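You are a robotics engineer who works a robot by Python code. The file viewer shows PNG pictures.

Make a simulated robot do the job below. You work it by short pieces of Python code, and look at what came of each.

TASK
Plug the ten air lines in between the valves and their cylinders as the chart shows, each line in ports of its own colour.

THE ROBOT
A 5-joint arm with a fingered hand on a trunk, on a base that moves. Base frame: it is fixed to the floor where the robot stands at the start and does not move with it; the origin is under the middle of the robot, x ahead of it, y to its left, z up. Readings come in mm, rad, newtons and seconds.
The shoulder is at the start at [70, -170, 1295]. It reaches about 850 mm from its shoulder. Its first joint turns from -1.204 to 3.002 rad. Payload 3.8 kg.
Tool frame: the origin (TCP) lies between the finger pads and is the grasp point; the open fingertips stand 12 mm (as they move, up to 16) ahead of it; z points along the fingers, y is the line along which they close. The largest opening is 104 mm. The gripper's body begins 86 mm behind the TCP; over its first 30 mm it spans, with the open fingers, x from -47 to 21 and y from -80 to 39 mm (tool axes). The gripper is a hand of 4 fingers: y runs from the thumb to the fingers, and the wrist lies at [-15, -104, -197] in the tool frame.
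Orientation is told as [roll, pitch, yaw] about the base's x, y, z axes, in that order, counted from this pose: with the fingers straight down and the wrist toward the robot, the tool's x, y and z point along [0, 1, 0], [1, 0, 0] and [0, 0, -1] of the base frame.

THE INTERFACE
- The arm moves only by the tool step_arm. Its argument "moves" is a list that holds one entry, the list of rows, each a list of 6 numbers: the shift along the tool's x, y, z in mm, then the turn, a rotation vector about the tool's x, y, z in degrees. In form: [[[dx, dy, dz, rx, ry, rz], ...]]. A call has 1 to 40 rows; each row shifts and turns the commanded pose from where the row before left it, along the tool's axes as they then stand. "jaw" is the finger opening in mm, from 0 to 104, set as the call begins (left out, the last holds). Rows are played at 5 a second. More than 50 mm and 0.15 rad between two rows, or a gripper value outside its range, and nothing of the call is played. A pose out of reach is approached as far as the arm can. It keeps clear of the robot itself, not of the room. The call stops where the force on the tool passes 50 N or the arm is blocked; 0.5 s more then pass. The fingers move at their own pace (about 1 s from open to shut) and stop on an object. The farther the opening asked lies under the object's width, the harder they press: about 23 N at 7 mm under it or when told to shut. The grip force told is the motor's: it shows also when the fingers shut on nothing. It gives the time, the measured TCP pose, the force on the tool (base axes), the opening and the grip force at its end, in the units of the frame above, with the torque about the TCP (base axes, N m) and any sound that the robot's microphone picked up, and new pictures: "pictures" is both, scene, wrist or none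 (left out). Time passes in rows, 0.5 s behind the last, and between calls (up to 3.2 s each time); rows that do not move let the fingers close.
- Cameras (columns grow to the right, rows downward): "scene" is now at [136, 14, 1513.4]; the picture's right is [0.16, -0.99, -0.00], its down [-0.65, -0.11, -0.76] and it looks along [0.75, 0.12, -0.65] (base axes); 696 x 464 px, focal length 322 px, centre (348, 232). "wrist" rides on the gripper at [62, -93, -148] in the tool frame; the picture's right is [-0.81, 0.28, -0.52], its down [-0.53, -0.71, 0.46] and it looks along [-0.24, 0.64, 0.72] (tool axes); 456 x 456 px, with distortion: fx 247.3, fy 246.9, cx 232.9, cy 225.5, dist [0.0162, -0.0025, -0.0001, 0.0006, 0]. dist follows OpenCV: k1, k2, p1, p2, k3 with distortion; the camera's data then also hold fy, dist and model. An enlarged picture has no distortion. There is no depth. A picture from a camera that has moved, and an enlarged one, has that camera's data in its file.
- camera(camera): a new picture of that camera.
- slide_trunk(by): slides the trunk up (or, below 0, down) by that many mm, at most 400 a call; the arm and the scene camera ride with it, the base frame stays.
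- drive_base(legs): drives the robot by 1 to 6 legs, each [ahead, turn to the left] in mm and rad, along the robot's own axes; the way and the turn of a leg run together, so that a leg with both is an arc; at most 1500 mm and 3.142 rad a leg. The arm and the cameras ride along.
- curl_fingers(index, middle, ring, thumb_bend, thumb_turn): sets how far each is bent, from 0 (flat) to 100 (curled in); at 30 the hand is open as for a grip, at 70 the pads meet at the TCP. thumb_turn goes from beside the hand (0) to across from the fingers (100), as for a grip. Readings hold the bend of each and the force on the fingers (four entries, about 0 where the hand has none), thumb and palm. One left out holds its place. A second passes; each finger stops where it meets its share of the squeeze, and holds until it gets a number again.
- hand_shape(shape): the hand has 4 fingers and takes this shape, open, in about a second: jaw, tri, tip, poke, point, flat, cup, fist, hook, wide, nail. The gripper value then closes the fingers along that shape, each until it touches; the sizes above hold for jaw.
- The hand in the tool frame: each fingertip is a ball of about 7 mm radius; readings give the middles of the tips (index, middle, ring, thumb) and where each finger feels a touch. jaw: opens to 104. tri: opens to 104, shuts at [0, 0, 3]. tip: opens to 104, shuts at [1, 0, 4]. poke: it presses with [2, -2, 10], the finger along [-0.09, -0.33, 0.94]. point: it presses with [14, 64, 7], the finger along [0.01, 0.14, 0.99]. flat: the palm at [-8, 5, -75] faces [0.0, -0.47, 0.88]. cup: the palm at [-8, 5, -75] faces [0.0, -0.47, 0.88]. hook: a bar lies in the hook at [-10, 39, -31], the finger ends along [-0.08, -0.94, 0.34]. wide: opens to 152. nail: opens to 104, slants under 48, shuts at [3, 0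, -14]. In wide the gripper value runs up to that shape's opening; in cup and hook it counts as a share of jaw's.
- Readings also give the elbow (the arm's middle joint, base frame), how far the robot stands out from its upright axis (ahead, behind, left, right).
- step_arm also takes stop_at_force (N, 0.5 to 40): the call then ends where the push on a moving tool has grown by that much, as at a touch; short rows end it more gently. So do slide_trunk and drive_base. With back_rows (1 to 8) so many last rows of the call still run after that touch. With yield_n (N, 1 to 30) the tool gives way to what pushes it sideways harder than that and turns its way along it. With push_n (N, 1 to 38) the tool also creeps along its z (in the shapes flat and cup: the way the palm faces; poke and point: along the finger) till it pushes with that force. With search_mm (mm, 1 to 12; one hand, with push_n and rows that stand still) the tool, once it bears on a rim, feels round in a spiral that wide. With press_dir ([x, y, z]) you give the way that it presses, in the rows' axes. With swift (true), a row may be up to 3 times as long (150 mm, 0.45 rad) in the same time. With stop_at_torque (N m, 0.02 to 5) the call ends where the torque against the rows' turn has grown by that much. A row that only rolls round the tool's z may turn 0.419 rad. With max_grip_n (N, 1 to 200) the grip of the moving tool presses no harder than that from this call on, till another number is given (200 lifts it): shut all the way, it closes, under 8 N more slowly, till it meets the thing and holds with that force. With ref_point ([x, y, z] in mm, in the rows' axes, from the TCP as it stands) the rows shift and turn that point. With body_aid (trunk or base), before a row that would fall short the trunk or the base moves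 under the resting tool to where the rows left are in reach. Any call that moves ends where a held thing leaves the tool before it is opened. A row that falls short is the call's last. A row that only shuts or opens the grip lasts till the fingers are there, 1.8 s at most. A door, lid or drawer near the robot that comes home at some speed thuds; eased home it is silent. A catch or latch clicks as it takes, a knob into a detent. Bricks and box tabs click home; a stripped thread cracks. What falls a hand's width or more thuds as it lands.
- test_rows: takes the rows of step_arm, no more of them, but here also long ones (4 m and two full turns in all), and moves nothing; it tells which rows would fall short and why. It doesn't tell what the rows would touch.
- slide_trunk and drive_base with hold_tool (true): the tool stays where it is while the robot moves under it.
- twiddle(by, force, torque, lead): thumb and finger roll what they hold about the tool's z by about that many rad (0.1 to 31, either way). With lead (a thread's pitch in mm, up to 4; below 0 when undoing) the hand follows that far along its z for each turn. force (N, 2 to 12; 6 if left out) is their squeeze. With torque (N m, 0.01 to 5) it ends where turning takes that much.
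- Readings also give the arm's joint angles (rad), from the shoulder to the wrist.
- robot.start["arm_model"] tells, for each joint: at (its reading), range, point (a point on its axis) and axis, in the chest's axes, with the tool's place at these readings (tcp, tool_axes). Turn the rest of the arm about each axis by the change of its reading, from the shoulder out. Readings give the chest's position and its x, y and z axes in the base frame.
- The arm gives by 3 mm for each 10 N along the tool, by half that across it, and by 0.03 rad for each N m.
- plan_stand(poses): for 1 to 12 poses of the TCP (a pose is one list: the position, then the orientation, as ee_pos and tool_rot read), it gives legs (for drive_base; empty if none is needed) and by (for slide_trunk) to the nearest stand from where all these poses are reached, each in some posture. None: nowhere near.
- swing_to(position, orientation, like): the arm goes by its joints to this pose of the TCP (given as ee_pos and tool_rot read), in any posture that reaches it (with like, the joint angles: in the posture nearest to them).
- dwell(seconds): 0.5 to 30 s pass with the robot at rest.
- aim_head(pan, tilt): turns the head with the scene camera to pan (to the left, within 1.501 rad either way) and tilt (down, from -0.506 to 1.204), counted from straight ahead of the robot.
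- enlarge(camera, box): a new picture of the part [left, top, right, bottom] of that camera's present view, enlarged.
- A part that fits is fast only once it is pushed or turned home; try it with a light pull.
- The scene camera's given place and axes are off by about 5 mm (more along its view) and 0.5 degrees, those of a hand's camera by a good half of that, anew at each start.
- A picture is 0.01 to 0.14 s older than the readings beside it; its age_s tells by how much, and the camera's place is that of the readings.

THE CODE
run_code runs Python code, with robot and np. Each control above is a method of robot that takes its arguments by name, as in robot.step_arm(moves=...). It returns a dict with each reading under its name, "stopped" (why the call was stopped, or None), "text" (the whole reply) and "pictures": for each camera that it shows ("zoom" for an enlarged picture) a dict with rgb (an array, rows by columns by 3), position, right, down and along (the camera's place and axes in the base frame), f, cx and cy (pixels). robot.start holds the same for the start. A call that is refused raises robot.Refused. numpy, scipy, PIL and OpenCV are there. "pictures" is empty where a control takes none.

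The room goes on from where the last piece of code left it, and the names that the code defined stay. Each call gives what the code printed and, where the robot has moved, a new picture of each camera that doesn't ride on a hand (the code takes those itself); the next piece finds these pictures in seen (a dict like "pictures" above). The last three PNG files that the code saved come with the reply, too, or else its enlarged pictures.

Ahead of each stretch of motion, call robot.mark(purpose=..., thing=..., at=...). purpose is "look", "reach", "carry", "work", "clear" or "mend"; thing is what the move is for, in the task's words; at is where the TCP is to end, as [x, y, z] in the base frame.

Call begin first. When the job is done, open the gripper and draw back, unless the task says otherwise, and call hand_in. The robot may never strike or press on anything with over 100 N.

Request:
begin()

```text
The code runs in /workdir/runs/start0.
clock: 0.0
ee_pos: [405.0, -149.8, 982.0]
tool_rot: [0.009, 0.0, 0.005]
contact_force: [-0.1, -0.1, -0.6]
torque: [-0.01, -0.03, 0.01]
gripper_width: 103.5
grasp_force: 0.1
shape: jaw
bend: [30.0, 30.0, 30.0, 30.0, 97.0]
finger forces: [0.0, 0.1, 0.0, 0.1, 0.0, 0.0]
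fingertips: [[7.2, 57.8, 2.8], [-11.1, 59.6, 3.4], [-28.0, 58.4, 0.0], [0.0, -59.1, 1.3]]
joint angles: [0.063, -0.012, 0.0, 2.498, 0.0, -1.915, -0.007]
elbow: [121.8, -166.3, 958.2]
trunk travel left (down, up): [-747.0, 193.0]
robot x, y, heading: [1.3, -1.5, 0.003]
stands out: [482.0, 272.0, 309.0, 309.0]
chest position: [0.0, -0.2, 1293.9]
chest axes: [[1.0, 0.0, 0.0], [0.0, 1.0, 0.0001], [0.0, -0.0001, 1.0]]
head pan, tilt: [0.164, 0.714]
at 0 s; pictures: scene
```

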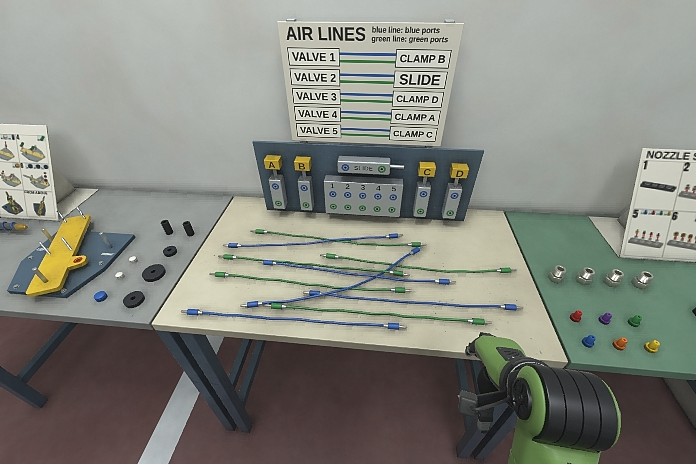

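```python
import json
print(robot.start.keys())
print(robot.start['arm_model'])
p=robot.start['pictures']['scene']
print({k:v for k,v in p.items() if k!='rgb'})
from PIL import Image
def save(p,name):
    Image.fromarray(p['rgb']).save(name)
z1=robot.enlarge(camera='scene',box=[265,10,475,150])
z2=robot.enlarge(camera='scene',box=[245,120,495,235])
z3=robot.enlarge(camera='scene',box=[165,200,535,350])
for z in (z1,z2,z3):
    print({k:v for k,v in z['pictures']['zoom'].items() if k!='rgb'}, z['pictures']['zoom']['rgb'].shape)
```

```text
dict_keys(['stopped', 'text', 'clock', 'ee_pos', 'tool_rot', 'contact_force', 'torque', 'gripper_width', 'grasp_force', 'shape', 'bend', 'finger forces', 'fingertips', 'joint angles', 'elbow', 'trunk travel left (down, up)', 'robot x, y, heading', 'stands out', 'chest position', 'chest axes', 'head pan, tilt', 'pictures', 'arm_model'])
{'at': [0.06213, -0.01222, 0.0, 2.49757, 0.0, -1.91393, -0.00628], 'range': [[-1.15192, 2.96706], [-0.40143, 2.56563], [0.0, 0.0], [0.03491, 2.51327], [0.0, 0.0], [-2.00713, 2.00713], [-3.00197, 3.00197]], 'point': [[70.0, -100.3, 0.1], [70.0, -169.4, 0.1], [76.3, -168.2, -101.6], [120.6, -165.3, -336.9], [195.2, -166.0, -277.4], [301.2, -167.8, -116.4], [334.3, -167.3, -160.3]], 'axis': [[0.0, -1.0, 0.0001], [-0.9981, 0.0, -0.0621], [0.0, 0.0, 0.0], [0.0008, -0.9999, -0.012], [0.0, 0.0, 0.0], [0.0008, -0.9999, -0.012], [0.6019, 0.0101, -0.7985]], 'slides': [False, False, False, False, False, False, False], 'tcp': [405.6, -150.6, -313.5], 'tool_axes': [[-0.0057, 0.9999, 0.0083], [1.0, 0.0057, 0.0001], [0.0001, 0.0083, -1.0]]}
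{'position': array([ 136. ,   14. , 1513.4]), 'right': array([ 1.635e-01, -9.865e-01, -1.000e-04]), 'down': array([-0.6456, -0.1069, -0.7561]), 'along': array([ 0.7459,  0.1237, -0.6544]), 'f': 321.9, 'cx': 348.0, 'cy': 232.0, 'age_s': 0.045}
{'position': array([ 136. ,   14. , 1513.4]), 'right': array([ 1.635e-01, -9.865e-01, -1.000e-04]), 'down': array([-0.6456, -0.1069, -0.7561]), 'along': array([ 0.7459,  0.1237, -0.6544]), 'f': 1067.0, 'cx': 275.1, 'cy': 735.8, 'age_s': 0.045} (464, 696, 3)
{'position': array([ 136. ,   14. , 1513.4]), 'right': array([ 1.635e-01, -9.865e-01, -1.000e-04]), 'down': array([-0.6456, -0.1069, -0.7561]), 'along': array([ 0.7459,  0.1237, -0.6544]), 'f': 896.3, 'cx': 286.8, 'cy': 383.7, 'age_s': 0.045} (464, 696, 3)
{'position': array([ 136. ,   14. , 1513.4]), 'right': array([ 1.635e-01, -9.865e-01, -1.000e-04]), 'down': array([-0.6456, -0.1069, -0.7561]), 'along': array([ 0.7459,  0.1237, -0.6544]), 'f': 605.6, 'cx': 344.2, 'cy': 151.1, 'age_s': 0.045} (464, 696, 3)
at 0 s; pictures: 002_zoom.png, 003_zoom.png, 004_zoom.png
```

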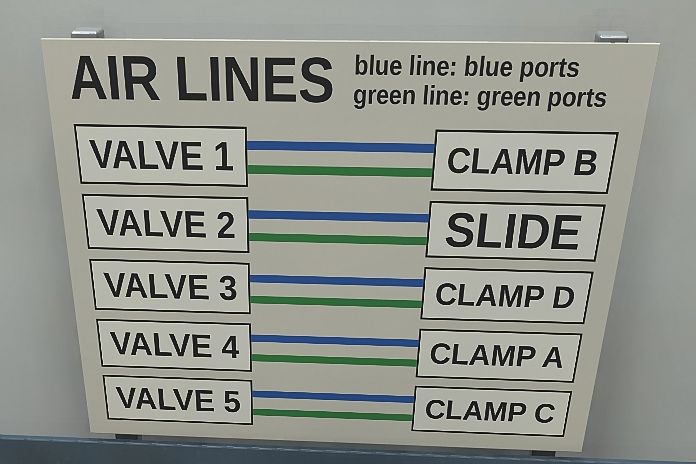

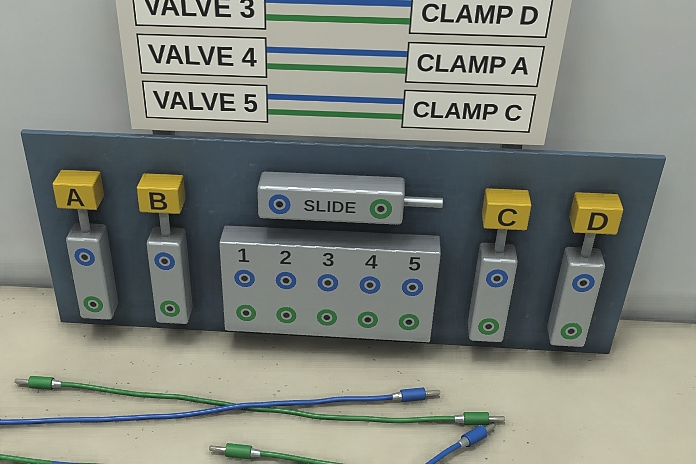

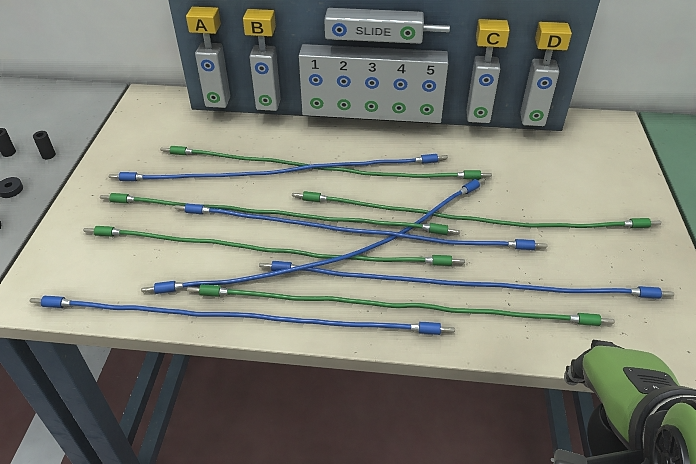

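```python
z1=robot.enlarge(camera='scene',box=[310,150,426,227])
z2=robot.enlarge(camera='scene',box=[175,270,291,347])
z3=robot.enlarge(camera='scene',box=[350,220,466,297])
```

```text
at 0 s; pictures: 005_zoom.png, 006_zoom.png, 007_zoom.png
```

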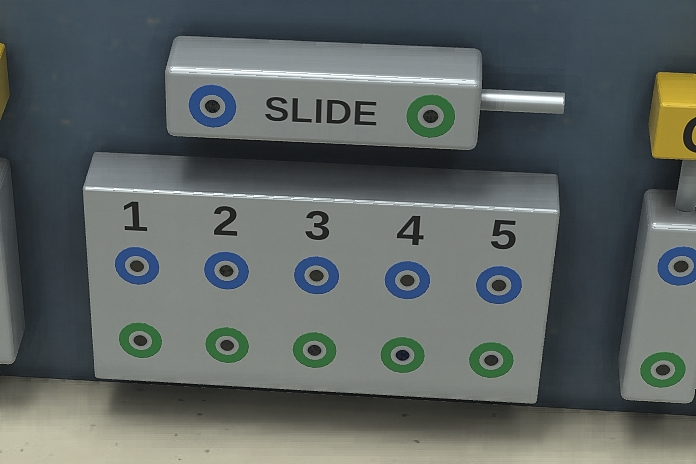

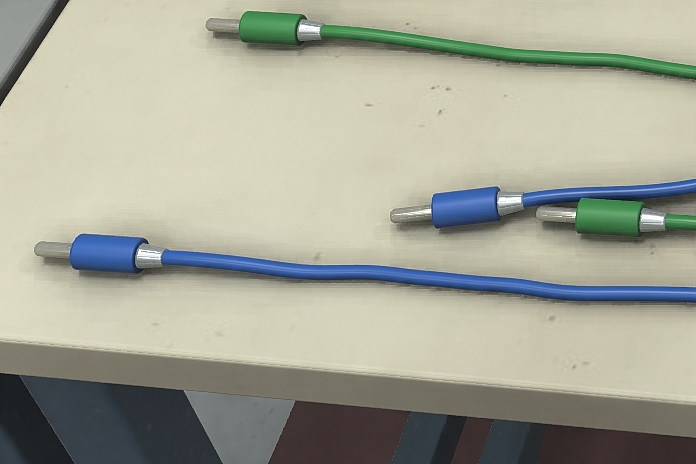

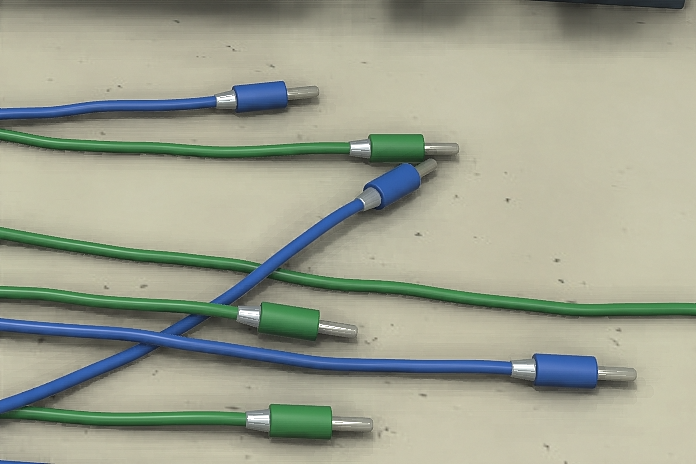

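```python
w=robot.camera(camera='wrist')
p=w['pictures']['wrist']
print({k:v for k,v in p.items() if k!='rgb'})
save(p,'w0.png')
print(w['text'])
```

```text
{'position': array([ 313.5,  -88.7, 1128.9]), 'right': array([ 0.2804, -0.813 ,  0.5103]), 'down': array([-0.7101, -0.5334, -0.4596]), 'along': array([ 0.6459, -0.2335, -0.7269]), 'f': 247.3, 'cx': 232.9, 'cy': 225.5, 'fy': 246.9, 'dist': array([ 0.0162, -0.0025, -0.0001,  0.0006,  0.    ]), 'model': 'radial', 'age_s': 0.025}
taken
at 0 s; pictures: w0.png
```

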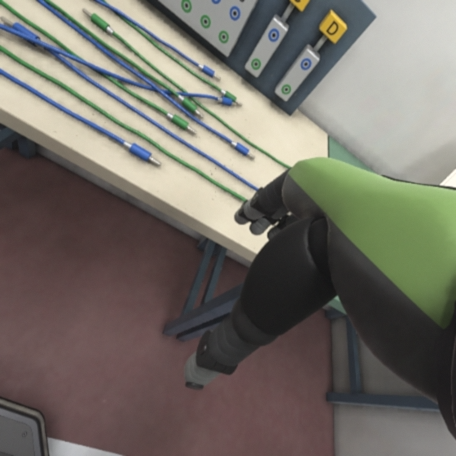

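```python
wz1=robot.enlarge(camera='wrist',box=[160,0,360,130])['pictures']['zoom']
wz2=robot.enlarge(camera='wrist',box=[110,50,270,180])['pictures']['zoom']
sz1=robot.enlarge(camera='scene',box=[375,150,491,227])['pictures']['zoom']
for z in (wz1,wz2,sz1): print({k:v for k,v in z.items() if k!='rgb'}, z['rgb'].shape)
```

```text
{'position': array([ 313.5,  -88.7, 1128.9]), 'right': array([ 0.2804, -0.813 ,  0.5103]), 'down': array([-0.7101, -0.5334, -0.4596]), 'along': array([ 0.6459, -0.2335, -0.7269]), 'f': 566.9, 'cx': 166.6, 'cy': 528.7, 'age_s': 0.025} (456, 456, 3)
{'position': array([ 313.5,  -88.7, 1128.9]), 'right': array([ 0.2804, -0.813 ,  0.5103]), 'down': array([-0.7101, -0.5334, -0.4596]), 'along': array([ 0.6459, -0.2335, -0.7269]), 'f': 707.0, 'cx': 350.0, 'cy': 542.1, 'age_s': 0.025} (456, 456, 3)
{'position': array([ 136. ,   14. , 1513.4]), 'right': array([ 1.635e-01, -9.865e-01, -1.000e-04]), 'down': array([-0.6456, -0.1069, -0.7561]), 'along': array([ 0.7459,  0.1237, -0.6544]), 'f': 1931.6, 'cx': -162.0, 'cy': 493.0, 'age_s': 0.045} (464, 696, 3)
at 0 s; pictures: 009_zoom.png, 010_zoom.png, 011_zoom.png
```

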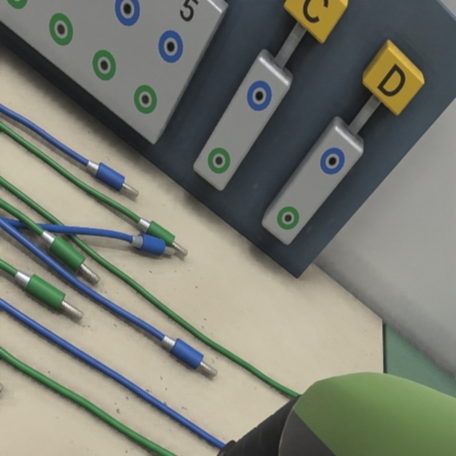

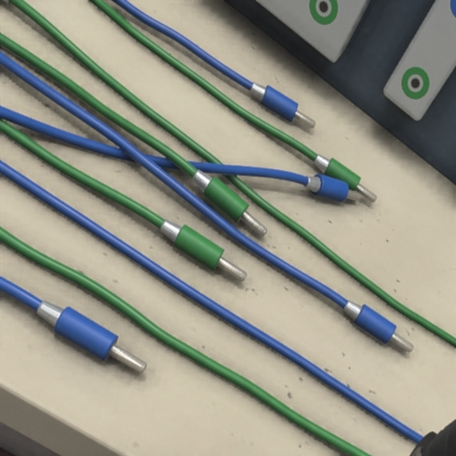

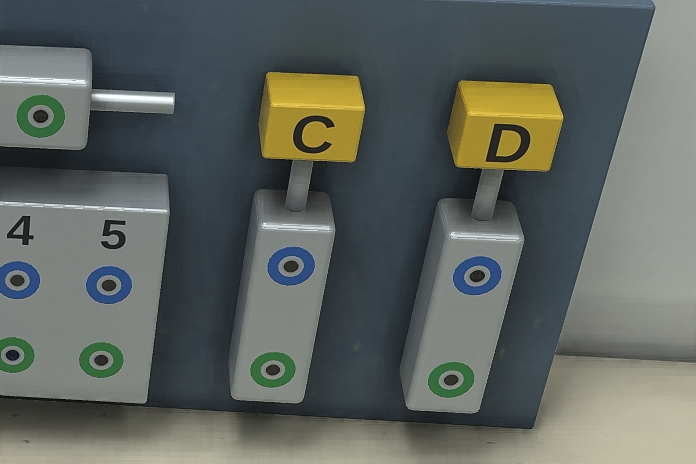

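```python
np.set_printoptions(precision=3,suppress=True,linewidth=160)
def ray(p,u,v):
    d=np.array(p['along'])+np.array(p['right'])*(u-p['cx'])/p['f']+np.array(p['down'])*(v-p['cy'])/p.get('fy',p['f'])
    return np.array(p['position'],float),d/np.linalg.norm(d)
def tri(rays):
    A=np.zeros((3,3));b=np.zeros(3)
    for o,d in rays:
        M=np.eye(3)-np.outer(d,d);A+=M;b+=M@o
    x=np.linalg.solve(A,b)
    return x,[float(np.linalg.norm(np.cross(x-o,d))) for o,d in rays]
def proj(p,X):
    d=np.array(X)-p['position'];z=d@p['along']
    return np.stack([p['cx']+p['f']*(d@p['right'])/z,p['cy']+p.get('fy',p['f'])*(d@p['down'])/z],-1)
pairs={'Cb':((291,266),(259,96)),'Cg':((273,370),(219,160)),'Db':((477,275),(332,161)),'Dg':((451,380),(288,218)),'5b':((109,285),(171,46)),'5g':((101,360),(145,99)),'4b':((17,280),(127,9)),'4g':((12,355),(104,65)),'corner':((533,428),(298,278))}
for k,(a,b) in pairs.items():
    print(k,tri([ray(sz1,*a),ray(wz1,*b)]))
sz3=z3['pictures']['zoom']
pairs={'t1':((318,92),(313,124)),'t2':((458,149),(375,198)),'t3':((357,331),(264,232)),'t4':((636,375),(411,348)),'t5':((372,424),(244,277))}
for k,(a,b) in pairs.items():
    print(k,tri([ray(sz3,*a),ray(wz2,*b)]))
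```

```text
Cb (array([943.772, -71.53 , 980.653]), [4.06514887640853, 4.065148876408535])
Cg (array([939.422, -71.523, 920.269]), [4.223822649557392, 4.223822649557444])
Db (array([ 953.655, -160.203,  979.234]), [4.449485639547774, 4.449485639547687])
Dg (array([ 950.358, -160.097,  917.456]), [4.540776428814598, 4.540776428814635])
5b (array([933.666,  14.115, 966.291]), [3.534594314955993, 3.5345943149560544])
5g (array([932.303,  14.163, 920.87 ]), [3.8219033818606434, 3.8219033818606847])
4b (array([931.523,  59.157, 965.454]), [3.4473438740779914, 3.4473438740777747])
4g (array([928.933,  58.7  , 921.041]), [3.4129833409366044, 3.412983340936505])
corner (array([ 990.244, -216.411,  862.318]), [4.959900950604379, 4.959900950604433])
t1 (array([873.876, -26.337, 874.312]), [4.390208132978995, 4.390208132979016])
t2 (array([844.52 , -94.276, 873.564]), [4.525335450797139, 4.5253354507971295])
t3 (array([716.819, -49.035, 874.986]), [4.244918064880715, 4.244918064880569])
t4 (array([ 716.238, -166.795,  871.233]), [5.131721257919628, 5.131721257919608])
t5 (array([664.32 , -56.408, 877.179]), [3.8897198358016567, 3.8897198358016096])
at 0 s; pictures: none, as the robot has not moved
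```

```python
S0=robot.start['pictures']['scene']
def onz(p,u,v,z):
    o,d=ray(p,u,v);return o+d*(z-o[2])/d[2]
for n,uv in {'FL':(152,324),'FR':(568,364),'BL':(234,196),'BR':(504,211)}.items(): print(n,onz(S0,*uv,863))
zz=robot.enlarge(camera='scene',box=[165,200,535,350])['pictures']['zoom']
L={'g1':((162,150),(193,152),(491,175),(458,174)),'b1':((109,177),(143,176),(447,157),(415,159)),'g2':((293,195),(326,198),(661,224),(624,222)),
'g3':((101,197),(134,199),(459,230),(424,227)),'b2':((176,208),(209,211),(547,246),(510,243)),'g4':((83,230),(119,233),(464,262),(426,259)),
'b3':((142,290),(182,286),(487,179),(461,191)),'b4':((260,266),(297,267),(673,294),(632,290)),'g5':((188,290),(227,292),(613,321),(572,317)),'b5':((30,301),(70,303),(455,330),(412,326))}
for k,v in L.items():
    P=[onz(zz,*q,871) for q in v]
    print(k,P[0],np.degrees(np.arctan2(*(P[0]-P[1])[[1,0]])).round(0),P[2],np.degrees(np.arctan2(*(P[2]-P[3])[[1,0]])).round(0),'len',np.linalg.norm(P[0]-P[2]).round(0),'plug',np.linalg.norm(P[0]-P[1]).round(0))
print(robot.test_rows(moves=[[[0,0,0,0,0,0]]])['text'])
print(robot.test_rows(moves=[[[0,100,0,0,30,0]]]))
```

```text
FL [481.087 532.426 863.   ]
FR [ 535.811 -386.787  863.   ]
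BL [1003.722  567.624  863.   ]
BR [1068.145 -359.401  863.   ]
g1 [822.557 427.864 871.   ] 94.0 [849.554 -98.33  871.   ] -83.0 len 527.0 plug 52.0
b1 [748.551 483.86  871.   ] 102.0 [880.889 -29.487 871.   ] -75.0 len 530.0 plug 52.0
g2 [756.73  194.576 871.   ] 92.0 [ 785.506 -335.197  871.   ] -85.0 len 531.0 plug 50.0
g3 [705.864 475.952 871.   ] 95.0 [727.085 -51.895 871.   ] -87.0 len 528.0 plug 50.0
b2 [702.612 357.287 871.   ] 92.0 [ 717.367 -171.68   871.   ] -87.0 len 529.0 plug 50.0
g4 [640.515 470.722 871.   ] 93.0 [670.754 -59.75  871.   ] -86.0 len 531.0 plug 53.0
b3 [557.576 346.581 871.   ] 107.0 [839.404 -92.102 871.   ] -50.0 len 521.0 plug 50.0
b4 [619.65  207.706 871.   ] 97.0 [ 662.29  -323.162  871.   ] -88.0 len 533.0 plug 49.0
g5 [567.21  288.427 871.   ] 96.0 [ 608.477 -241.128  871.   ] -87.0 len 531.0 plug 51.0
b5 [518.67  478.955 871.   ] 96.0 [564.203 -50.672 871.   ] -87.0 len 532.0 plug 52.0
every row is in reach
fingertips at the last pose, as now bent (base frame): [[464.0, -144.0, 978.0], [465.0, -161.0, 977.0], [465.0, -178.0, 981.0], [347.0, -151.0, 979.0]]
{'stopped': None, 'text': 'would fall short: row 1 (row 1: joint 3 at its end (1 is at the shoulder); short by 98.0 mm and 0.506 rad; no clear posture reaches the last pose from here; it does with the tool turned by [-0.524, 0.0, 0.0] rad about the base axes; with body_aid the robot looks for a place from which the rows are in reach)\nfingertips at the last pose, as now bent (base frame): [[564.0, -143.0, 981.0], [565.0, -157.0, 972.0], [565.0, -174.0, 967.0], [447.0, -149.0, 979.0]]', 'would fall short': 'row 1 (row 1: joint 3 at its end (1 is at the shoulder); short by 98.0 mm and 0.506 rad; no clear posture reaches the last pose from here; it does with the tool turned by [-0.524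, 0.0, 0.0] rad about the base axes; with body_aid the robot looks for a place from which the rows are in reach)', 'fingertips at the last pose, as now bent (base frame)': [[564.0, -143.0, 981.0], [565.0, -157.0, 972.0], [565.0, -174.0, 967.0], [447.0, -149.0, 979.0]], 'pictures': {}}
at 0 s; pictures: scene, 012_zoom.png
```

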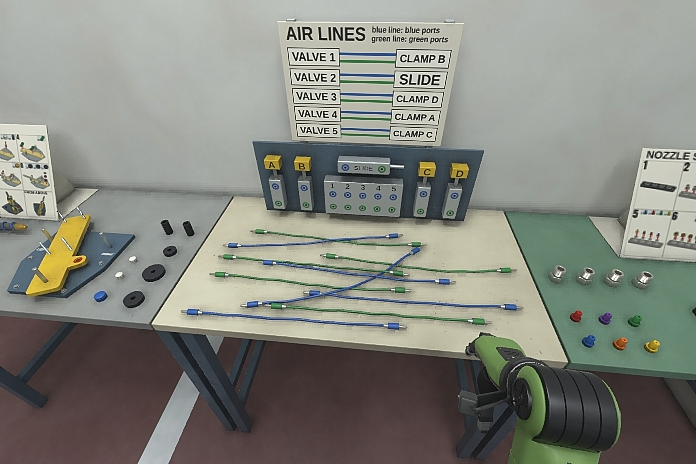

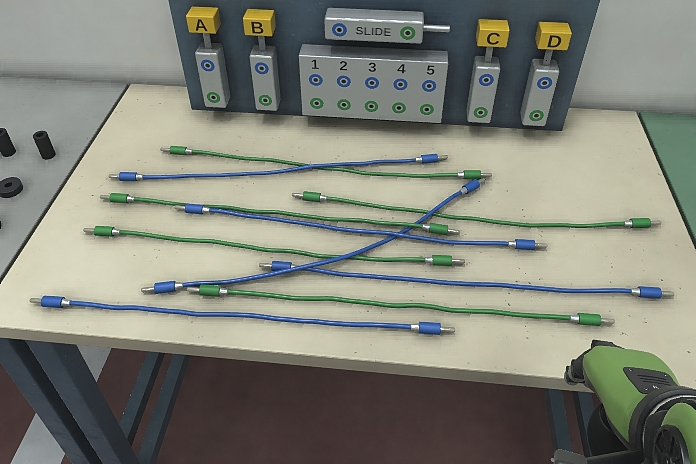

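```python
lib='''
import numpy as np
from scipy.spatial.transform import Rotation as Ro
from scipy.optimize import least_squares
AM=robot.start['arm_model']
JI=[0,1,3,5,6]
Q0=np.array(AM['at'])[JI]; PT=np.array(AM['point'])[JI]; AX=np.array(AM['axis'])[JI]; AX/=np.linalg.norm(AX,axis=1)[:,None]
RNG=np.array(AM['range'])[JI]
TCP0=np.array(AM['tcp']); RT0=Ro.from_matrix(np.array(AM['tool_axes']).T).as_matrix()
RDOWN=np.array([[0,1,0],[1,0,0],[0,0,-1.]]).T
def rot(a,t):
    K=np.array([[0,-a[2],a[1]],[a[2],0,-a[0]],[-a[1],a[0],0]]);return np.eye(3)+np.sin(t)*K+(1-np.cos(t))*K@K
def Rz(t): return rot([0,0,1],t)
def rpy2R(r): return Ro.from_euler('xyz',r).as_matrix()@RDOWN
def R2rpy(R): return Ro.from_matrix(R@RDOWN.T).as_euler('xyz')
def fkc(q,full=False):
    R=np.eye(3);t=np.zeros(3);pts=[];axs=[]
    for i in range(5):
        pts.append(R@PT[i]+t);axs.append(R@AX[i])
        Ri=rot(AX[i],q[i]-Q0[i]); t=t+R@(PT[i]-Ri@PT[i]); R=R@Ri
    if full: return R@TCP0+t,R@RT0,np.array(pts),np.array(axs)
    return R@TCP0+t,R@RT0
def fk(q,B,full=False):
    Rb=Rz(B[2]);o=np.array([B[0],B[1],B[3]])
    p,R,pts,axs=fkc(q,True)
    if full: return Rb@p+o,Rb@R,pts@Rb.T+o,axs@Rb.T
    return Rb@p+o,Rb@R
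def unit(v): v=np.array(v,float);return v/np.linalg.norm(v)
def rv(R): return Ro.from_matrix(R).as_rotvec()
'''
exec(lib)
print(fk(np.array(robot.start['joint angles'])[JI],[0,0,0,1293.9]))
print(rpy2R(robot.start['tool_rot']))
p,R,pts,axs=fkc(np.zeros(5),True);print(p,R,pts,axs,sep='\n')
print((pts-p)@R, axs@R)
```

```text
(array([ 405.643, -150.699,  980.692]), array([[-0.006,  1.   ,  0.   ],
       [ 1.   ,  0.006,  0.008],
       [ 0.008,  0.   , -1.   ]]))
[[-0.005  1.    -0.   ]
 [ 1.     0.005  0.009]
 [ 0.009 -0.    -1.   ]]
[  34.645 -154.576 -843.302]
[[ 0.     0.799 -0.602]
 [ 1.    -0.    -0.   ]
 [-0.    -0.602 -0.799]]
[[  70.    -100.3      0.1  ]
 [  70.    -169.4      0.1  ]
 [  99.578 -169.449 -339.416]
 [  69.897 -169.503 -622.898]
 [  69.911 -169.567 -677.88 ]]
[[ 0. -1.  0.]
 [-1.  0. -0.]
 [ 0. -1.  0.]
 [ 0. -1.  0.]
 [ 0. -0. -1.]]
[[  54.111 -479.298 -694.888]
 [ -14.989 -479.285 -694.88 ]
 [ -14.967 -251.355 -441.515]
 [ -14.968 -104.472 -197.244]
 [ -15.021  -71.375 -153.339]] [[-1.     0.     0.   ]
 [-0.    -0.799  0.602]
 [-1.     0.    -0.   ]
 [-1.     0.    -0.   ]
 [ 0.     0.602  0.799]]
at 0 s; pictures: none, as the robot has not moved
```

```python
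for x in (800,900,1000,1100,1200):
    try:
        r=robot.plan_stand(poses=[[x,0,1000,0,0,0]]);print(x,r['text'])
    except Exception as e: print(x,e)
import cv2
W0=p=w['pictures']['wrist']
def rayw(p,u,v):
    if 'dist' in p:
        K=np.array([[p['f'],0,p['cx']],[0,p['fy'],p['cy']],[0,0,1]])
        xy=cv2.undistortPoints(np.array([[[u,v]]],float),K,np.array(p['dist']))[0,0]
        d=p['along']+p['right']*xy[0]+p['down']*xy[1]
        return np.array(p['position']),unit(d)
    return ray(p,u,v)
for uv in [(0,398),(38,410),(46,425),(49,455)]:
    o,d=rayw(W0,*uv);print([(o+d*(z-o[2])/d[2]).round(0) for z in (100,200,300)])
# table legs
for uv in [(245,432),(196,390),(462,452),(505,430)]:
    print(onz(S0,*uv,0).round(0))
```

```text
800 legs: [[0.0, 0.785], [212.1, 0.0], [0.0, -0.785]]
by: 0.0
900 legs: [[0.0, 0.588], [270.4, 0.0], [0.0, -0.588]]
by: -100.0
1000 legs: [[0.0, 0.38], [403.9, 0.0], [0.0, -0.38]]
by: 0.0
1100 legs: [[0.0, 0.321], [474.3, 0.0], [0.0, -0.321]]
by: 0.0
1200 legs: [[0.0, 0.278], [546.0, 0.0], [0.0, -0.278]]
by: -100.0
[array([244.,  16., 100.]), array([251.,   6., 200.]), array([257.,  -5., 300.])]
[array([246., -85., 100.]), array([253., -85., 200.]), array([259., -85., 300.])]
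[array([ 224., -125.,  100.]), array([ 232., -122.,  200.]), array([ 241., -118.,  300.])]
[array([ 172., -174.,  100.]), array([ 186., -166.,  200.]), array([ 200., -157.,  300.])]
[530. 516.   0.]
[655. 807.  -0.]
[ 605. -372.    0.]
[ 715. -558.    0.]
at 0 s; pictures: scene
```

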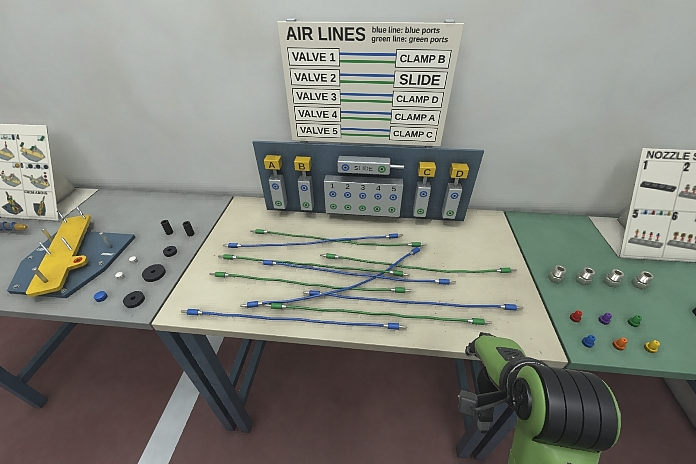

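```python
lib2='''
def a_tool(s,al): return np.array([s*np.cos(al),0,np.sin(al)])
def pickR(yaw,s,al,de=0,pitch=0):
    a=np.array([np.cos(yaw)*np.cos(pitch),np.sin(yaw)*np.cos(pitch),np.sin(pitch)])
    h=unit(np.cross([0,0,1],a)); up=np.cross(a,h)
    z=a*np.sin(al)-up*np.cos(al); x=s*(a*np.cos(al)+up*np.sin(al)); y=np.cross(z,x)
    return rot(a,de)@np.array([x,y,z]).T
RAX=np.array([0,0.602,0.7985]); WR=np.array([-14.97,-104.47,-197.24]); SH=np.array([70,-169.4,0.1])
def ik_arm(p,R,B):
    """closed form: wrist point fixes q1,q2,q4; returns list of (q, out-of-plane angle)"""
    Rb=Rz(B[2]);o=np.array([B[0],B[1],B[3]])
    W=Rb.T@(p+R@WR-o)-SH; Rc=Rb.T@R
    u=np.array([29.58,-339.52]); f=np.array([-29.68,-283.48])
    L1=np.linalg.norm(u);L2=np.linalg.norm(f);D=np.linalg.norm(W)
    c=(D*D-L1*L1-L2*L2)/(2*L1*L2)
    if abs(c)>1: return []
    q4=np.arccos(c)+np.arctan2(u[0],-u[1])-np.arctan2(f[0],-f[1])
    fx=f[0]*np.cos(q4)-f[1]*np.sin(q4); fz=f[0]*np.sin(q4)+f[1]*np.cos(q4)
    a=u[0]+fx; b=-(u[1]+fz)
    s=-W[1]/b
    if abs(s)>1: return []
    out=[]
    for q2 in (np.arcsin(s),np.pi-np.arcsin(s)):
        zz=-b*np.cos(q2)
        q1=np.arctan2(W[0],-W[2])-np.arctan2(a,-zz); q1=(q1+np.pi*0.7)%(2*np.pi)-np.pi*0.7
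        R12=rot([0,-1,0],q1)@rot([-1,0,0],q2)
        r=R12.T@Rc@RAX
        oop=np.arcsin(r[1]); q6=np.arctan2(r[0],-r[2])-q4; q6=(q6+np.pi)%(2*np.pi)-np.pi
        Rw=R12@rot([0,-1,0],q4+q6)
        xt=Rw.T@Rc[:,0]; q7=np.arctan2(xt[0],xt[1])
        out.append((np.array([q1,q2,q4,q6,q7]),oop))
    return out
def margin(q): return np.minimum(q-RNG[:,0],RNG[:,1]-q).min()
'''
exec(lib2)
for _ in range(3):
    q=np.array([0.5,0.4,1.3,-0.7,0.8])+np.random.randn(5)*0.2;B=[100,50,0.3,1300]
    print(q,ik_arm(*fk(q,B),B)[0])
def theta_solutions(p,R,bx,by,h,ths=np.radians(np.arange(-60,121,3))):
    res=[];prev={}
    for th in ths:
        sol=ik_arm(p,R,[bx,by,th,h]);cur={}
        for k,(q,oop) in enumerate(sol):
            cur[k]=(q,oop,th)
            if k in prev and prev[k][1]*oop<=0 and margin(q)>0.03: res.append((th,q))
        prev=cur
    return res
for (bx,by) in [(280,100),(280,200)]:
  print('BASE',bx,by)
  for nm,P,yaw,s,al in [('b5L',(520,455),96,1,30),('g1L',(824,400),94,1,30),('g2L',(757,170),92,1,30),('2ndL',(720,250),125,1,30),('g1R',(847,-70),-83,-1,50),('b4R',(662,-295),-88,-1,50),('b5R',(563,-25),-87,-1,50),('2ndR',(700,0),-125,-1,50)]:
    out=[]
    for h in (1150,1300,1450):
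        out.append([(h,round(np.degrees(t)),q.round(1).tolist()) for t,q in theta_solutions(np.array([*P,871.]),pickR(np.radians(yaw),s,np.radians(al)),bx,by,h)])
    print(nm,out)
```

```text
[ 0.653  0.306  1.068 -0.669  0.35 ] (array([ 0.653,  0.306,  1.068, -0.669,  0.35 ]), np.float64(-0.0001049646327673352))
[ 0.557  0.439  1.266 -0.807  0.81 ] (array([ 0.557,  0.439,  1.265, -0.807,  0.81 ]), np.float64(-0.00015377819618822813))
[ 0.548  0.273  1.661 -0.849  0.954] (array([ 0.548,  0.273,  1.661, -0.849,  0.954]), np.float64(-0.00012268452535841125))
BASE 280 100
b5L [[], [], []]
g1L [[(1150, 48, [0.4, 0.2, 2.0, -1.6, 1.0])], [(1300, 54, [0.1, 0.3, 1.8, -1.1, 1.1]), (1300, 84, [-0.9, 1.4, 1.9, -0.9, 2.7])], []]
g2L [[(1150, 9, [0.2, -0.4, 2.3, -1.7, 0.2])], [(1300, 51, [-0.7, 0.9, 2.2, -0.9, 1.9])], [(1450, 48, [-0.5, 0.4, 1.7, -0.5, 1.3])]]
2ndL [[(1150, 48, [-0.6, 1.7, 2.4, -0.6, 2.3])], [(1300, 63, [-0.9, 1.3, 2.1, -0.4, 2.0])], [(1450, 75, [-0.8, 0.7, 1.6, -0.1, 1.6])]]
g1R [[], [(1300, 57, [-0.8, 1.1, 2.0, -1.7, 1.2])], [(1450, 105, [-1.1, 0.5, 1.2, -1.0, 1.7])]]
b4R [[], [], []]
b5R [[], [], []]
2ndR [[], [], [(1450, 72, [-0.4, 0.5, 1.5, -2.0, 1.5])]]
BASE 280 200
b5L [[], [], []]
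g1L [[(1150, 30, [0.4, -0.1, 2.1, -1.6, 0.6])], [(1300, 24, [0.2, -0.2, 1.7, -1.1, 0.5]), (1300, 69, [-0.7, 1.1, 2.0, -0.9, 2.3])], [(1450, 60, [-0.2, 0.5, 1.5, -0.5, 1.4])]]
g2L [[(1150, 27, [-0.7, 1.8, 2.5, -0.8, 2.5])], [(1300, 39, [-0.8, 1.1, 2.2, -0.6, 1.9])], [(1450, 45, [-0.6, 0.6, 1.6, -0.3, 1.5])]]
2ndL [[], [(1300, 51, [-1.1, 1.5, 2.1, -0.3, 1.9])], [(1450, 66, [-0.8, 0.7, 1.6, 0.1, 1.5])]]
g1R [[(1150, 30, [-0.3, 1.2, 2.2, -1.8, 0.5])], [(1300, 48, [-0.9, 1.3, 1.9, -1.5, 1.3])], []]
b4R [[(1150, -12, [0.0, 0.7, 2.2, -1.4, -0.2])], [], []]
b5R [[], [], []]
2ndR [[], [], [(1450, 63, [-0.5, 0.6, 1.5, -1.8, 1.5])]]
at 0 s; pictures: none, as the robot has not moved
```

```python
robot.mark(purpose='reach',thing='air line plug',at=[405,-150,982])
r=robot.hand_shape(shape='tip');print(r['text'])
wz=robot.enlarge(camera='wrist',box=[140,130,420,410])['pictures']['zoom']
sz=robot.enlarge(camera='scene',box=[440,320,620,440])['pictures']['zoom']
```

```text
clock: 0.9
ee_pos: [405.0, -149.8, 982.1]
tool_rot: [0.009, 0.0, 0.005]
contact_force: [-0.5, 0.4, -0.6]
torque: [0.05, -0.02, 0.03]
gripper_width: 103.4
grasp_force: 0.1
shape: tip
bend: [31.0, 90.0, 92.0, 30.0, 97.0]
finger forces: [0.0, 0.0, 0.1, 0.0, 0.0, 0.1]
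fingertips: [[-0.6, 57.8, 2.1], [-9.9, -2.7, -43.6], [-25.3, -7.4, -50.0], [0.0, -59.1, 1.3]]
joint angles: [0.063, -0.012, 0.0, 2.498, 0.0, -1.915, -0.005]
elbow: [121.8, -166.3, 958.2]
trunk travel left (down, up): [-747.0, 193.0]
robot x, y, heading: [1.3, -1.5, 0.003]
stands out: [473.0, 272.0, 309.0, 309.0]
chest position: [0.0, -0.2, 1293.9]
chest axes: [[1.0, 0.0, 0.0], [0.0, 1.0, 0.0001], [0.0, -0.0001, 1.0]]
head pan, tilt: [0.164, 0.714]
at 1 s; pictures: scene, 023_zoom.png, 024_zoom.png
```

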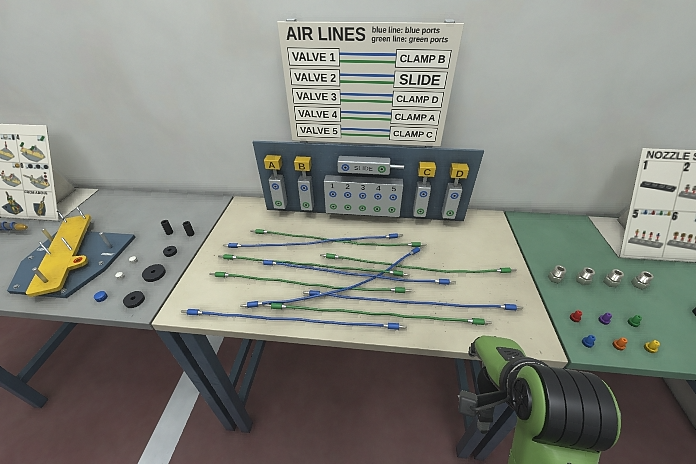

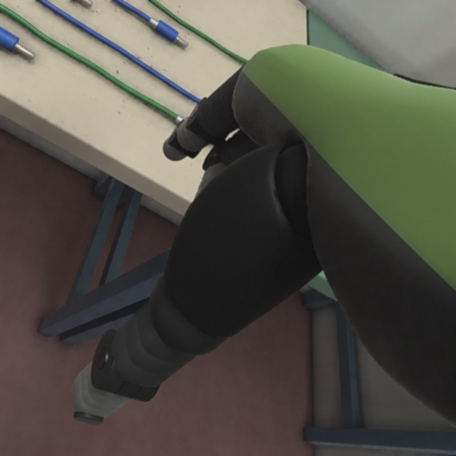

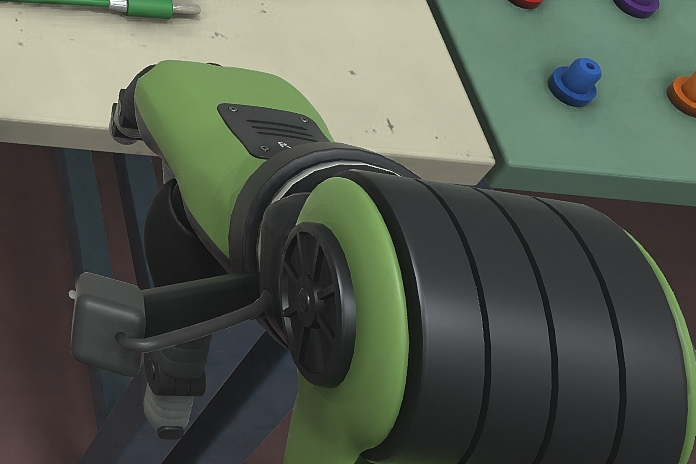

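```python
lib3='''
def ik_vec(Wr,rw,xw,bx,by,th,h):
    """vectorised closed form. Wr wrist point, rw roll axis, xw tool x (world); returns q(...,5,2 branches), oop"""
    c,s=np.cos(th),np.sin(th)
    def tb(v): return c*v[0]+s*v[1],-s*v[0]+c*v[1],v[2]+0*c
    X,Y,Z=tb((Wr[0]-bx,Wr[1]-by,Wr[2]-h)); X=X-70;Y=Y+169.4
    r=tb(rw);x=tb(xw)
    L1=340.8;L2=285.03;D2=X*X+Y*Y+Z*Z
    cc=(D2-L1*L1-L2*L2)/(2*L1*L2); ok=np.abs(cc)<1
    q4=np.arccos(np.clip(cc,-1,1))+0.0869+0.1043
    fx=-29.68*np.cos(q4)+283.48*np.sin(q4); fz=-29.68*np.sin(q4)-283.48*np.cos(q4)
    a=29.58+fx;b=339.52-fz
    ss=-Y/b; ok=ok&(np.abs(ss)<1); ss=np.clip(ss,-1,1)
    res=[]
    for q2 in (np.arcsin(ss),np.pi-np.arcsin(ss)):
        q1=np.arctan2(X,-Z)-np.arctan2(a,b*np.cos(q2)); q1=(q1+np.pi*0.7)%(2*np.pi)-np.pi*0.7
        def inv(v):
            vx=np.cos(q1)*v[0]+np.sin(q1)*v[2]; vz=-np.sin(q1)*v[0]+np.cos(q1)*v[2]
            return vx,np.cos(q2)*v[1]-np.sin(q2)*vz,np.sin(q2)*v[1]+np.cos(q2)*vz
        rr=inv(r);xx=inv(x)
        oop=np.arcsin(np.clip(rr[1],-1,1)); t=np.arctan2(rr[0],-rr[2]); q6=(t-q4+np.pi)%(2*np.pi)-np.pi
        q7=np.arctan2(np.cos(t)*xx[0]+np.sin(t)*xx[2],xx[1])
        q=np.stack(np.broadcast_arrays(q1,q2,q4,q6,q7),-1)
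        m=np.minimum(q-RNG[:,0],RNG[:,1]-q).min(-1); m=np.where(ok,m,-1)
        res.append((q,oop,m))
    return res
PY=np.radians(4.0)
def insR(at,n,phi):
    """tool rotation with plug axis at (tool) along n; phi=0: pinch level, hand from above; phi about n"""
    y=np.array([0,1,0.]);y=unit(y-at*(y@at)); e=np.cross(y,at)
    if e[2]<0: e=-e
    T=np.array([at,e,np.cross(at,e)]).T
    dn=unit(np.array([0,0,-1.])+n*n[2])
    return rot(n,phi)@np.array([n,dn,np.cross(n,dn)]).T@T.T
'''
exec(lib3)
q=np.array([0.5,0.4,1.3,-0.7,0.8]);B=[100,50,0.3,1300];p,R=fk(q,B)
print(ik_vec(p+R@WR,R@RAX,R[:,0],*B)[0])
TH=np.radians(np.arange(-60,131,5.));HS=np.arange(1100,1481,20.)
def feas(cands,bx,by,tol=0.035,mm=0.08):
    th,h=np.meshgrid(TH,HS,indexing='ij');f=np.zeros(th.shape,bool)
    for p,R in cands:
        for q,oop,m in ik_vec(p+R@WR,R@RAX,R[:,0],bx,by,th,h):
            f|=(np.abs(oop)<tol)&(m>mm)&(q[...,2]>0.4)
    return f
D=np.radians
def pickc(P,yaw,s): return [(np.array([*P,871.]),pickR(D(yaw),s,D(al),D(de))) for al in ((20,30) if s>0 else (47,55)) for de in (-8,-4,0,4,8)]
n0=np.array([np.cos(PY),np.sin(PY),0])
def insc(y,z,s,phis):
    P=np.array([932-0.07*(y-14),y,z])-15*n0
    return [(P,insR(a_tool(s,D(al)),n0,D(ph))) for al in ((30,) if s>0 else (50,)) for ph in phis]
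print(insR(a_tool(1,D(30)),n0,D(49))@RAX, insR(a_tool(-1,D(50)),n0,D(-50))@RAX)
tasks={'pR g1':pickc((847,-70),-83,-1),'pR g2':pickc((783,-305),-85,-1),'pR g3':pickc((725,-22),-87,-1),'pR b4':pickc((662,-295),-88,-1),'pR b5':pickc((563,-22),-87,-1),
'pen D':insc(-160,950,-1,range(-80,10,4)),'pen C':insc(-71,950,-1,range(-80,10,4)),'pen V4':insc(59,940,-1,range(-70,-10,4)),'pen V1':insc(194,940,-1,range(-80,0,4)),
'pL 2nd':pickc((720,250),120,1),'pL far':pickc((750,450),110,1),'fw V5':insc(14,940,1,range(-10,80,4)),'fw V3':insc(104,940,1,range(-10,60,4)),'fw V3 lvl':insc(104,940,1,range(-10,16,4)),'fw A':insc(368,950,1,range(-10,80,4))}
for bx,by in [(260,0),(260,120),(260,240),(340,120),(180,120)]:
    print('BASE',bx,by,'  theta -60..130 step 5; digit = count of trunk heights')
    for k,c in tasks.items():
        f=feas(c,bx,by).sum(1);print('%10s'%k,''.join('.' if n==0 else str(min(n,9)) for n in f[:12]),''.join('.' if n==0 else str(min(n,9)) for n in f[12:]))
```

```text
(array([ 0.5,  0.4,  1.3, -0.7,  0.8]), np.float64(-7.163595618035629e-05), array(0.802))
[ 0.389  0.154 -0.908] [ 0.611  0.036 -0.791]
BASE 260 0   theta -60..130 step 5; digit = count of trunk heights
     pR g1 ............ ...........1344885654321...
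     pR g2 ............ ....47453311.........1.11.1
     pR g3 ............ ................13565431...
     pR b4 ............ .......1...................
     pR b5 ............ ......................13443
     pen D .........699 9.9999997864322111.......1.
     pen C ..........19 99699999999853221..........
    pen V4 ............ .6999999999996543211......5
    pen V1 ............ ...5999999999999954221.....
    pL 2nd ............ .....163...16999874........
    pL far ............ .......15999999999998976433
     fw V5 ...........8 9939999998565441.....133...
     fw V3 ............ 179999999776555411.........
 fw V3 lvl ............ ............35541..........
      fw A ............ .....7999999999984555421...
BASE 260 120   theta -60..130 step 5; digit = count of trunk heights
     pR g1 ............ ........5446677455443333321
     pR g2 ............ 148853111.........55.......
     pR g3 ............ ............133344433322221
     pR b4 ...........1 33411............1.........
     pR b5 ............ ...........................
     pen D .......79999 999999876444331125674......
     pen C ........2999 9999999986543222111.12..1..
    pen V4 ...........7 999899999975543211.........
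    pen V1 ............ .2999999999999853311......3
    pL 2nd ............ ........222598642..........
    pL far ............ ......4999999999998723.....
     fw V5 .........999 997999998645421...2552.....
     fw V3 ..........39 9999989687643521...........
 fw V3 lvl ............ .........254352............
      fw A ............ ...499969999978554321......
BASE 260 240   theta -60..130 step 5; digit = count of trunk heights
     pR g1 ............ ....4775554443322.22251....
     pR g2 ........5759 9998742........994.........
     pR g3 ............ ......232121...........1112
     pR b4 .4885.565899 731...........16...........
     pR b5 ............ ...........................
     pen D .....3999999 999995576554..1279992......
     pen C ......199999 99999977654431.346764......
    pen V4 ........1999 99999999765433221....2.....
    pen V1 ...........4 999999999999753321.........
    pL 2nd ............ .....2212357531............
    pL far ............ ...25797.579999875.........
     fw V5 .......99499 999999986545123123443......
     fw V3 ........4999 54789988856321.............
 fw V3 lvl ............ ......3685632..............
      fw A ............ .59999989987664331.......1.
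BASE 340 120   theta -60..130 step 5; digit = count of trunk heights
     pR g1 ............ ..........31433111..2221222
     pR g2 ...........2 47621............13........
     pR g3 ............ .......................1112
     pR b4 ..37........ ...........................
     pR b5 ............ ...........................
     pen D .......89999 99999987661...1...244......
     pen C ........1999 97999999985321.............
    pen V4 ...........2 9999999999984322221........
    pen V1 ............ ..399999999997775321.......
    pL 2nd ............ ...........99973...........
    pL far ............ ......269999999999975......
     fw V5 .........899 9.49988666642..............
     fw V3 ..........17 999.57777542421............
 fw V3 lvl ............ ..........124..............
      fw A ............ ....39999999931364321......
BASE 180 120   theta -60..130 step 5; digit = count of trunk heights
     pR g1 ............ .......169778676766542211..
     pR g2 ............ ..4997755454331112991......
     pR g3 ............ ..........2456766765443221.
     pR b4 ............ .4764211..........23.......
     pR b5 ............ .......................1112
     pen D ........9999 9999999666532353431.1......
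     pen C .........999 999999999765433221223311...
    pen V4 ...........9 99999999997554432211126946.
    pen V1 ............ .99999999999997543221..1799
    pL 2nd ............ ........3422387531.........
    pL far ............ .....3999997667999875431...
     fw V5 .........992 99487999999653221.143594...
     fw V3 ...........9 99.9999998977421.1111.115..
 fw V3 lvl ............ .........4977421...........
      fw A ............ ...999999999998866532211349
at 1 s; pictures: none, as the robot has not moved
```

```python
lib4='''
import cv2
from PIL import Image
def Rc(p): return np.array([p['right'],p['down'],p['along']],float).T
CAL={'scene':np.zeros(6),'wrist':np.zeros(6)}
def corr(p,cam,c=None):
    c=CAL[cam] if c is None else c
    R=Ro.from_matrix(Rc(p)).as_matrix(); q=dict(p)
    q['position']=np.array(p['position'],float)+R@c[:3]; R2=R@Ro.from_rotvec(c[3:]).as_matrix()
    q['right'],q['down'],q['along']=R2.T
    return q
def projd(p,X):
    if 'dist' not in p: return proj(p,X)
    d=np.array(X)-p['position'];z=d@p['along'];x=d@p['right']/z;y=d@p['down']/z;r2=x*x+y*y;k=1+p['dist'][0]*r2+p['dist'][1]*r2*r2
    return np.stack([p['cx']+p['f']*x*k,p['cy']+p['fy']*y*k],-1)
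def meta(p): return {k:v for k,v in p.items() if k!='rgb'}
def view(cam): return robot.camera(camera=cam)['pictures'][cam]
def zoom_at(cam,full,X,mag=6):
    H,W=full['rgb'].shape[:2]; uv=projd(corr(full,cam),X); w=W/mag;h=H/mag
    l=float(np.clip(uv[0]-w/2,0,W-w));t=float(np.clip(uv[1]-h/2,0,H-h))
    return robot.enlarge(camera=cam,box=[l,t,l+w,t+h])['pictures']['zoom']
def colmask(rgb,col):
    im=cv2.GaussianBlur(rgb.astype(np.float32),(0,0),0.7);r,g,b=im[...,0],im[...,1],im[...,2];s=r+g+b+30
    return (b-r)/s if col=='b' else (g-(r+b)/2)/s*1.5
def samp(img,uv):
    uv=np.asarray(uv,np.float32);sh=uv.shape[:-1];u=uv.reshape(1,-1,2) if uv.ndim!=3 else uv
    o=cv2.remap(img,u[...,0].copy(),u[...,1].copy(),cv2.INTER_LINEAR,borderMode=cv2.BORDER_REPLICATE)
    return o.reshape(sh+img.shape[2:])
def find_port(z,cam,X,col,search=14,dbg=False):
    """rectify onto the face plane, match a ring, refine on its outer edge; gives the pixel of the centre"""
    pc=corr(z,cam);n=np.array([np.cos(PY),np.sin(PY),0]);ey=np.array([-n[1],n[0],0]);ez=np.array([0,0,1.])
    res=0.25;N=int((search+15)/res);g=np.arange(-N,N+1)*res
    P=X+g[None,:,None]*ey+g[:,None,None]*ez;uv=proj(pc,P);H,W=z['rgb'].shape[:2]
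    c=proj(pc,X)
    if not(10<c[0]<W-10 and 10<c[1]<H-10): return None
    m=samp(colmask(z['rgb'],col),uv)
    t=np.arange(-56,57)*res;rr=np.hypot(*np.meshgrid(t,t));T=((rr<11)&(rr>6)).astype(np.float32)
    s=cv2.matchTemplate(m,T,cv2.TM_CCOEFF_NORMED);_,sc,_,loc=cv2.minMaxLoc(s)
    if sc<0.75: return None
    c=np.array([g[loc[0]+56],g[loc[1]+56]]);M=colmask(z['rgb'],col)
    an=np.linspace(0,2*np.pi,72,endpoint=False);rs=np.arange(8,14.01,0.1)
    pts=c+rs[None,:,None]*np.stack([np.cos(an),np.sin(an)],-1)[:,None,:]
    uv=proj(pc,X+pts[...,:1]*ey+pts[...,1:]*ez);v=samp(M,uv)
    ins=(uv[...,0].min(1)>1)&(uv[...,0].max(1)<W-2)&(uv[...,1].min(1)>1)&(uv[...,1].max(1)<H-2)
    hi=np.median(v[:,:8]);lo=np.median(v[:,-8:]);f=np.clip((v-lo)/(hi-lo),0,1);ok=ins&(f[:,:6].mean(1)>0.7)&(f[:,-6:].mean(1)<0.25)
    if ok.sum()<50: return None
    re=8+0.1*(f>0.5).sum(1)-0.05
    A=np.stack([np.ones(72),np.cos(an),np.sin(an),np.cos(2*an),np.sin(2*an)],1)[ok]
    k=np.linalg.lstsq(A,re[ok],rcond=None)[0];e=(A@k-re[ok]).std()
    if e>0.25: return None
    c=c+k[1:3]
    return proj(pc,X+c[0]*ey+c[1]*ez),k[0],sc
OBS=[]
def observe_ports(cam,names=None,mag=5,search=14,tag=''):
    full=view(cam);H,W=full['rgb'].shape[:2];todo=[];pc=corr(full,cam)
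    for k in (names or PORT):
        uv=projd(pc,PORT[k])
        if (PORT[k]-pc['position'])@pc['along']>50 and 3<uv[0]<W-3 and 3<uv[1]<H-3: todo.append(k)
    got=[]
    while todo:
        k0=todo[0];uv0=projd(pc,PORT[k0])
        near=[k for k in todo if abs(projd(pc,PORT[k])-uv0)[0]<W/mag*0.7 and abs(projd(pc,PORT[k])-uv0)[1]<H/mag*0.35]
        pp=np.array([PORT[k] for k in near]);z=zoom_at(cam,full,(pp.max(0)+pp.min(0))/2,mag)
        todo.remove(k0)
        for k in [k0]+list(todo):
            r=find_port(z,cam,PORT[k],k[-1],search)
            if r is not None:
                OBS.append(dict(cam=cam,name=k,p=meta(z),uv=r[0],r=r[1],tag=tag));got.append(k)
                if k in todo: todo.remove(k)
            elif k in near and k in todo: todo.remove(k) if len(near)==1 else None
    return got
def tiny(): Image.new('RGB',(8,8)).save('t.png')
'''
exec(lib4)
def onface(p,u,v,d=0):
    o,dd=ray(p,u,v);X0=np.array([932,14,940.])+n0*d;return o+dd*((X0-o)@n0)/(dd@n0)
zp=robot.enlarge(camera='scene',box=[245,120,495,235])['pictures']['zoom']
px={'Ab':(85,257),'Ag':(93,304),'Bb':(164,261),'Bg':(170,309),'1b':(244,278),'1g':(246,313),'2b':(286,281),'2g':(286,315),'3b':(328,283),'3g':(327,318),'4b':(370,285),'4g':(368,320),'5b':(412,288),'5g':(409,322),'Cb':(496,278),'Cg':(488,327),'Db':(583,283),'Dg':(571,331),'Sb':(280,204),'Sg':(381,209)}
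PORT={k:onface(zp,*v,0 if k[0] in '12345' else 3) for k,v in px.items()}
for k,v in PORT.items(): print(k,v.round(1),end='; ')
print(observe_ports('scene',tag='s0'))
print(observe_ports('wrist',tag='w0',mag=4))
print([(o['name'],round(o['r'],2)) for o in OBS])
tiny()
```

```text
Ab [910.6 363.3 983.5]; Ag [910.6 363.5 921.2]; Bb [916.6 277.  983.7]; Bg [916.7 275.9 920.3]; 1b [919.7 190.5 969.4]; 1g [919.7 189.8 922.9]; 2b [922.8 145.3 968.4]; 2g [922.8 145.4 923.3]; 3b [926.  100.4 968.8]; 3g [926.  100.1 922.3]; 4b [929.1  55.8 969.1]; 4g [929.1  55.2 922.8]; 5b [932.2  11.4 968.1]; 5g [932.2  10.6 923.2]; Cb [941.2 -73.9 984.3]; Cg [941.2 -75.  920.2]; Db [ 947.4 -163.   983.8]; Dg [ 947.4 -163.5  921.2]; Sb [ 925.4  151.8 1059.3]; Sg [ 932.4   50.6 1059.1]; ['Ab', 'Ag', 'Bb', 'Bg', '1b', '1g', '2b', '2g', '3b', '3g', '4b', '4g', 'Sb', 'Sg', '5b', '5g', 'Cb', 'Cg', 'Db', 'Dg']
['3g', '4g', '5b', '5g', 'Cg', 'Cb', 'Db', 'Dg']
[('Ab', np.float64(10.95)), ('Ag', np.float64(10.89)), ('Bb', np.float64(10.97)), ('Bg', np.float64(10.91)), ('1b', np.float64(10.95)), ('1g', np.float64(10.87)), ('2b', np.float64(10.95)), ('2g', np.float64(10.88)), ('3b', np.float64(10.97)), ('3g', np.float64(10.9)), ('4b', np.float64(10.98)), ('4g', np.float64(10.91)), ('Sb', np.float64(11.01)), ('Sg', np.float64(10.97)), ('5b', np.float64(10.99)), ('5g', np.float64(10.93)), ('Cb', np.float64(11.07)), ('Cg', np.float64(10.99)), ('Db', np.float64(11.07)), ('Dg', np.float64(10.98)), ('3g', np.float64(10.72)), ('4g', np.float64(10.72)), ('5b', np.float64(10.81)), ('5g', np.float64(10.72)), ('Cg', np.float64(10.78)), ('Cb', np.float64(10.87)), ('Db', np.float64(10.86)), ('Dg', np.float64(10.77))]
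at 1 s; pictures: t.png
```

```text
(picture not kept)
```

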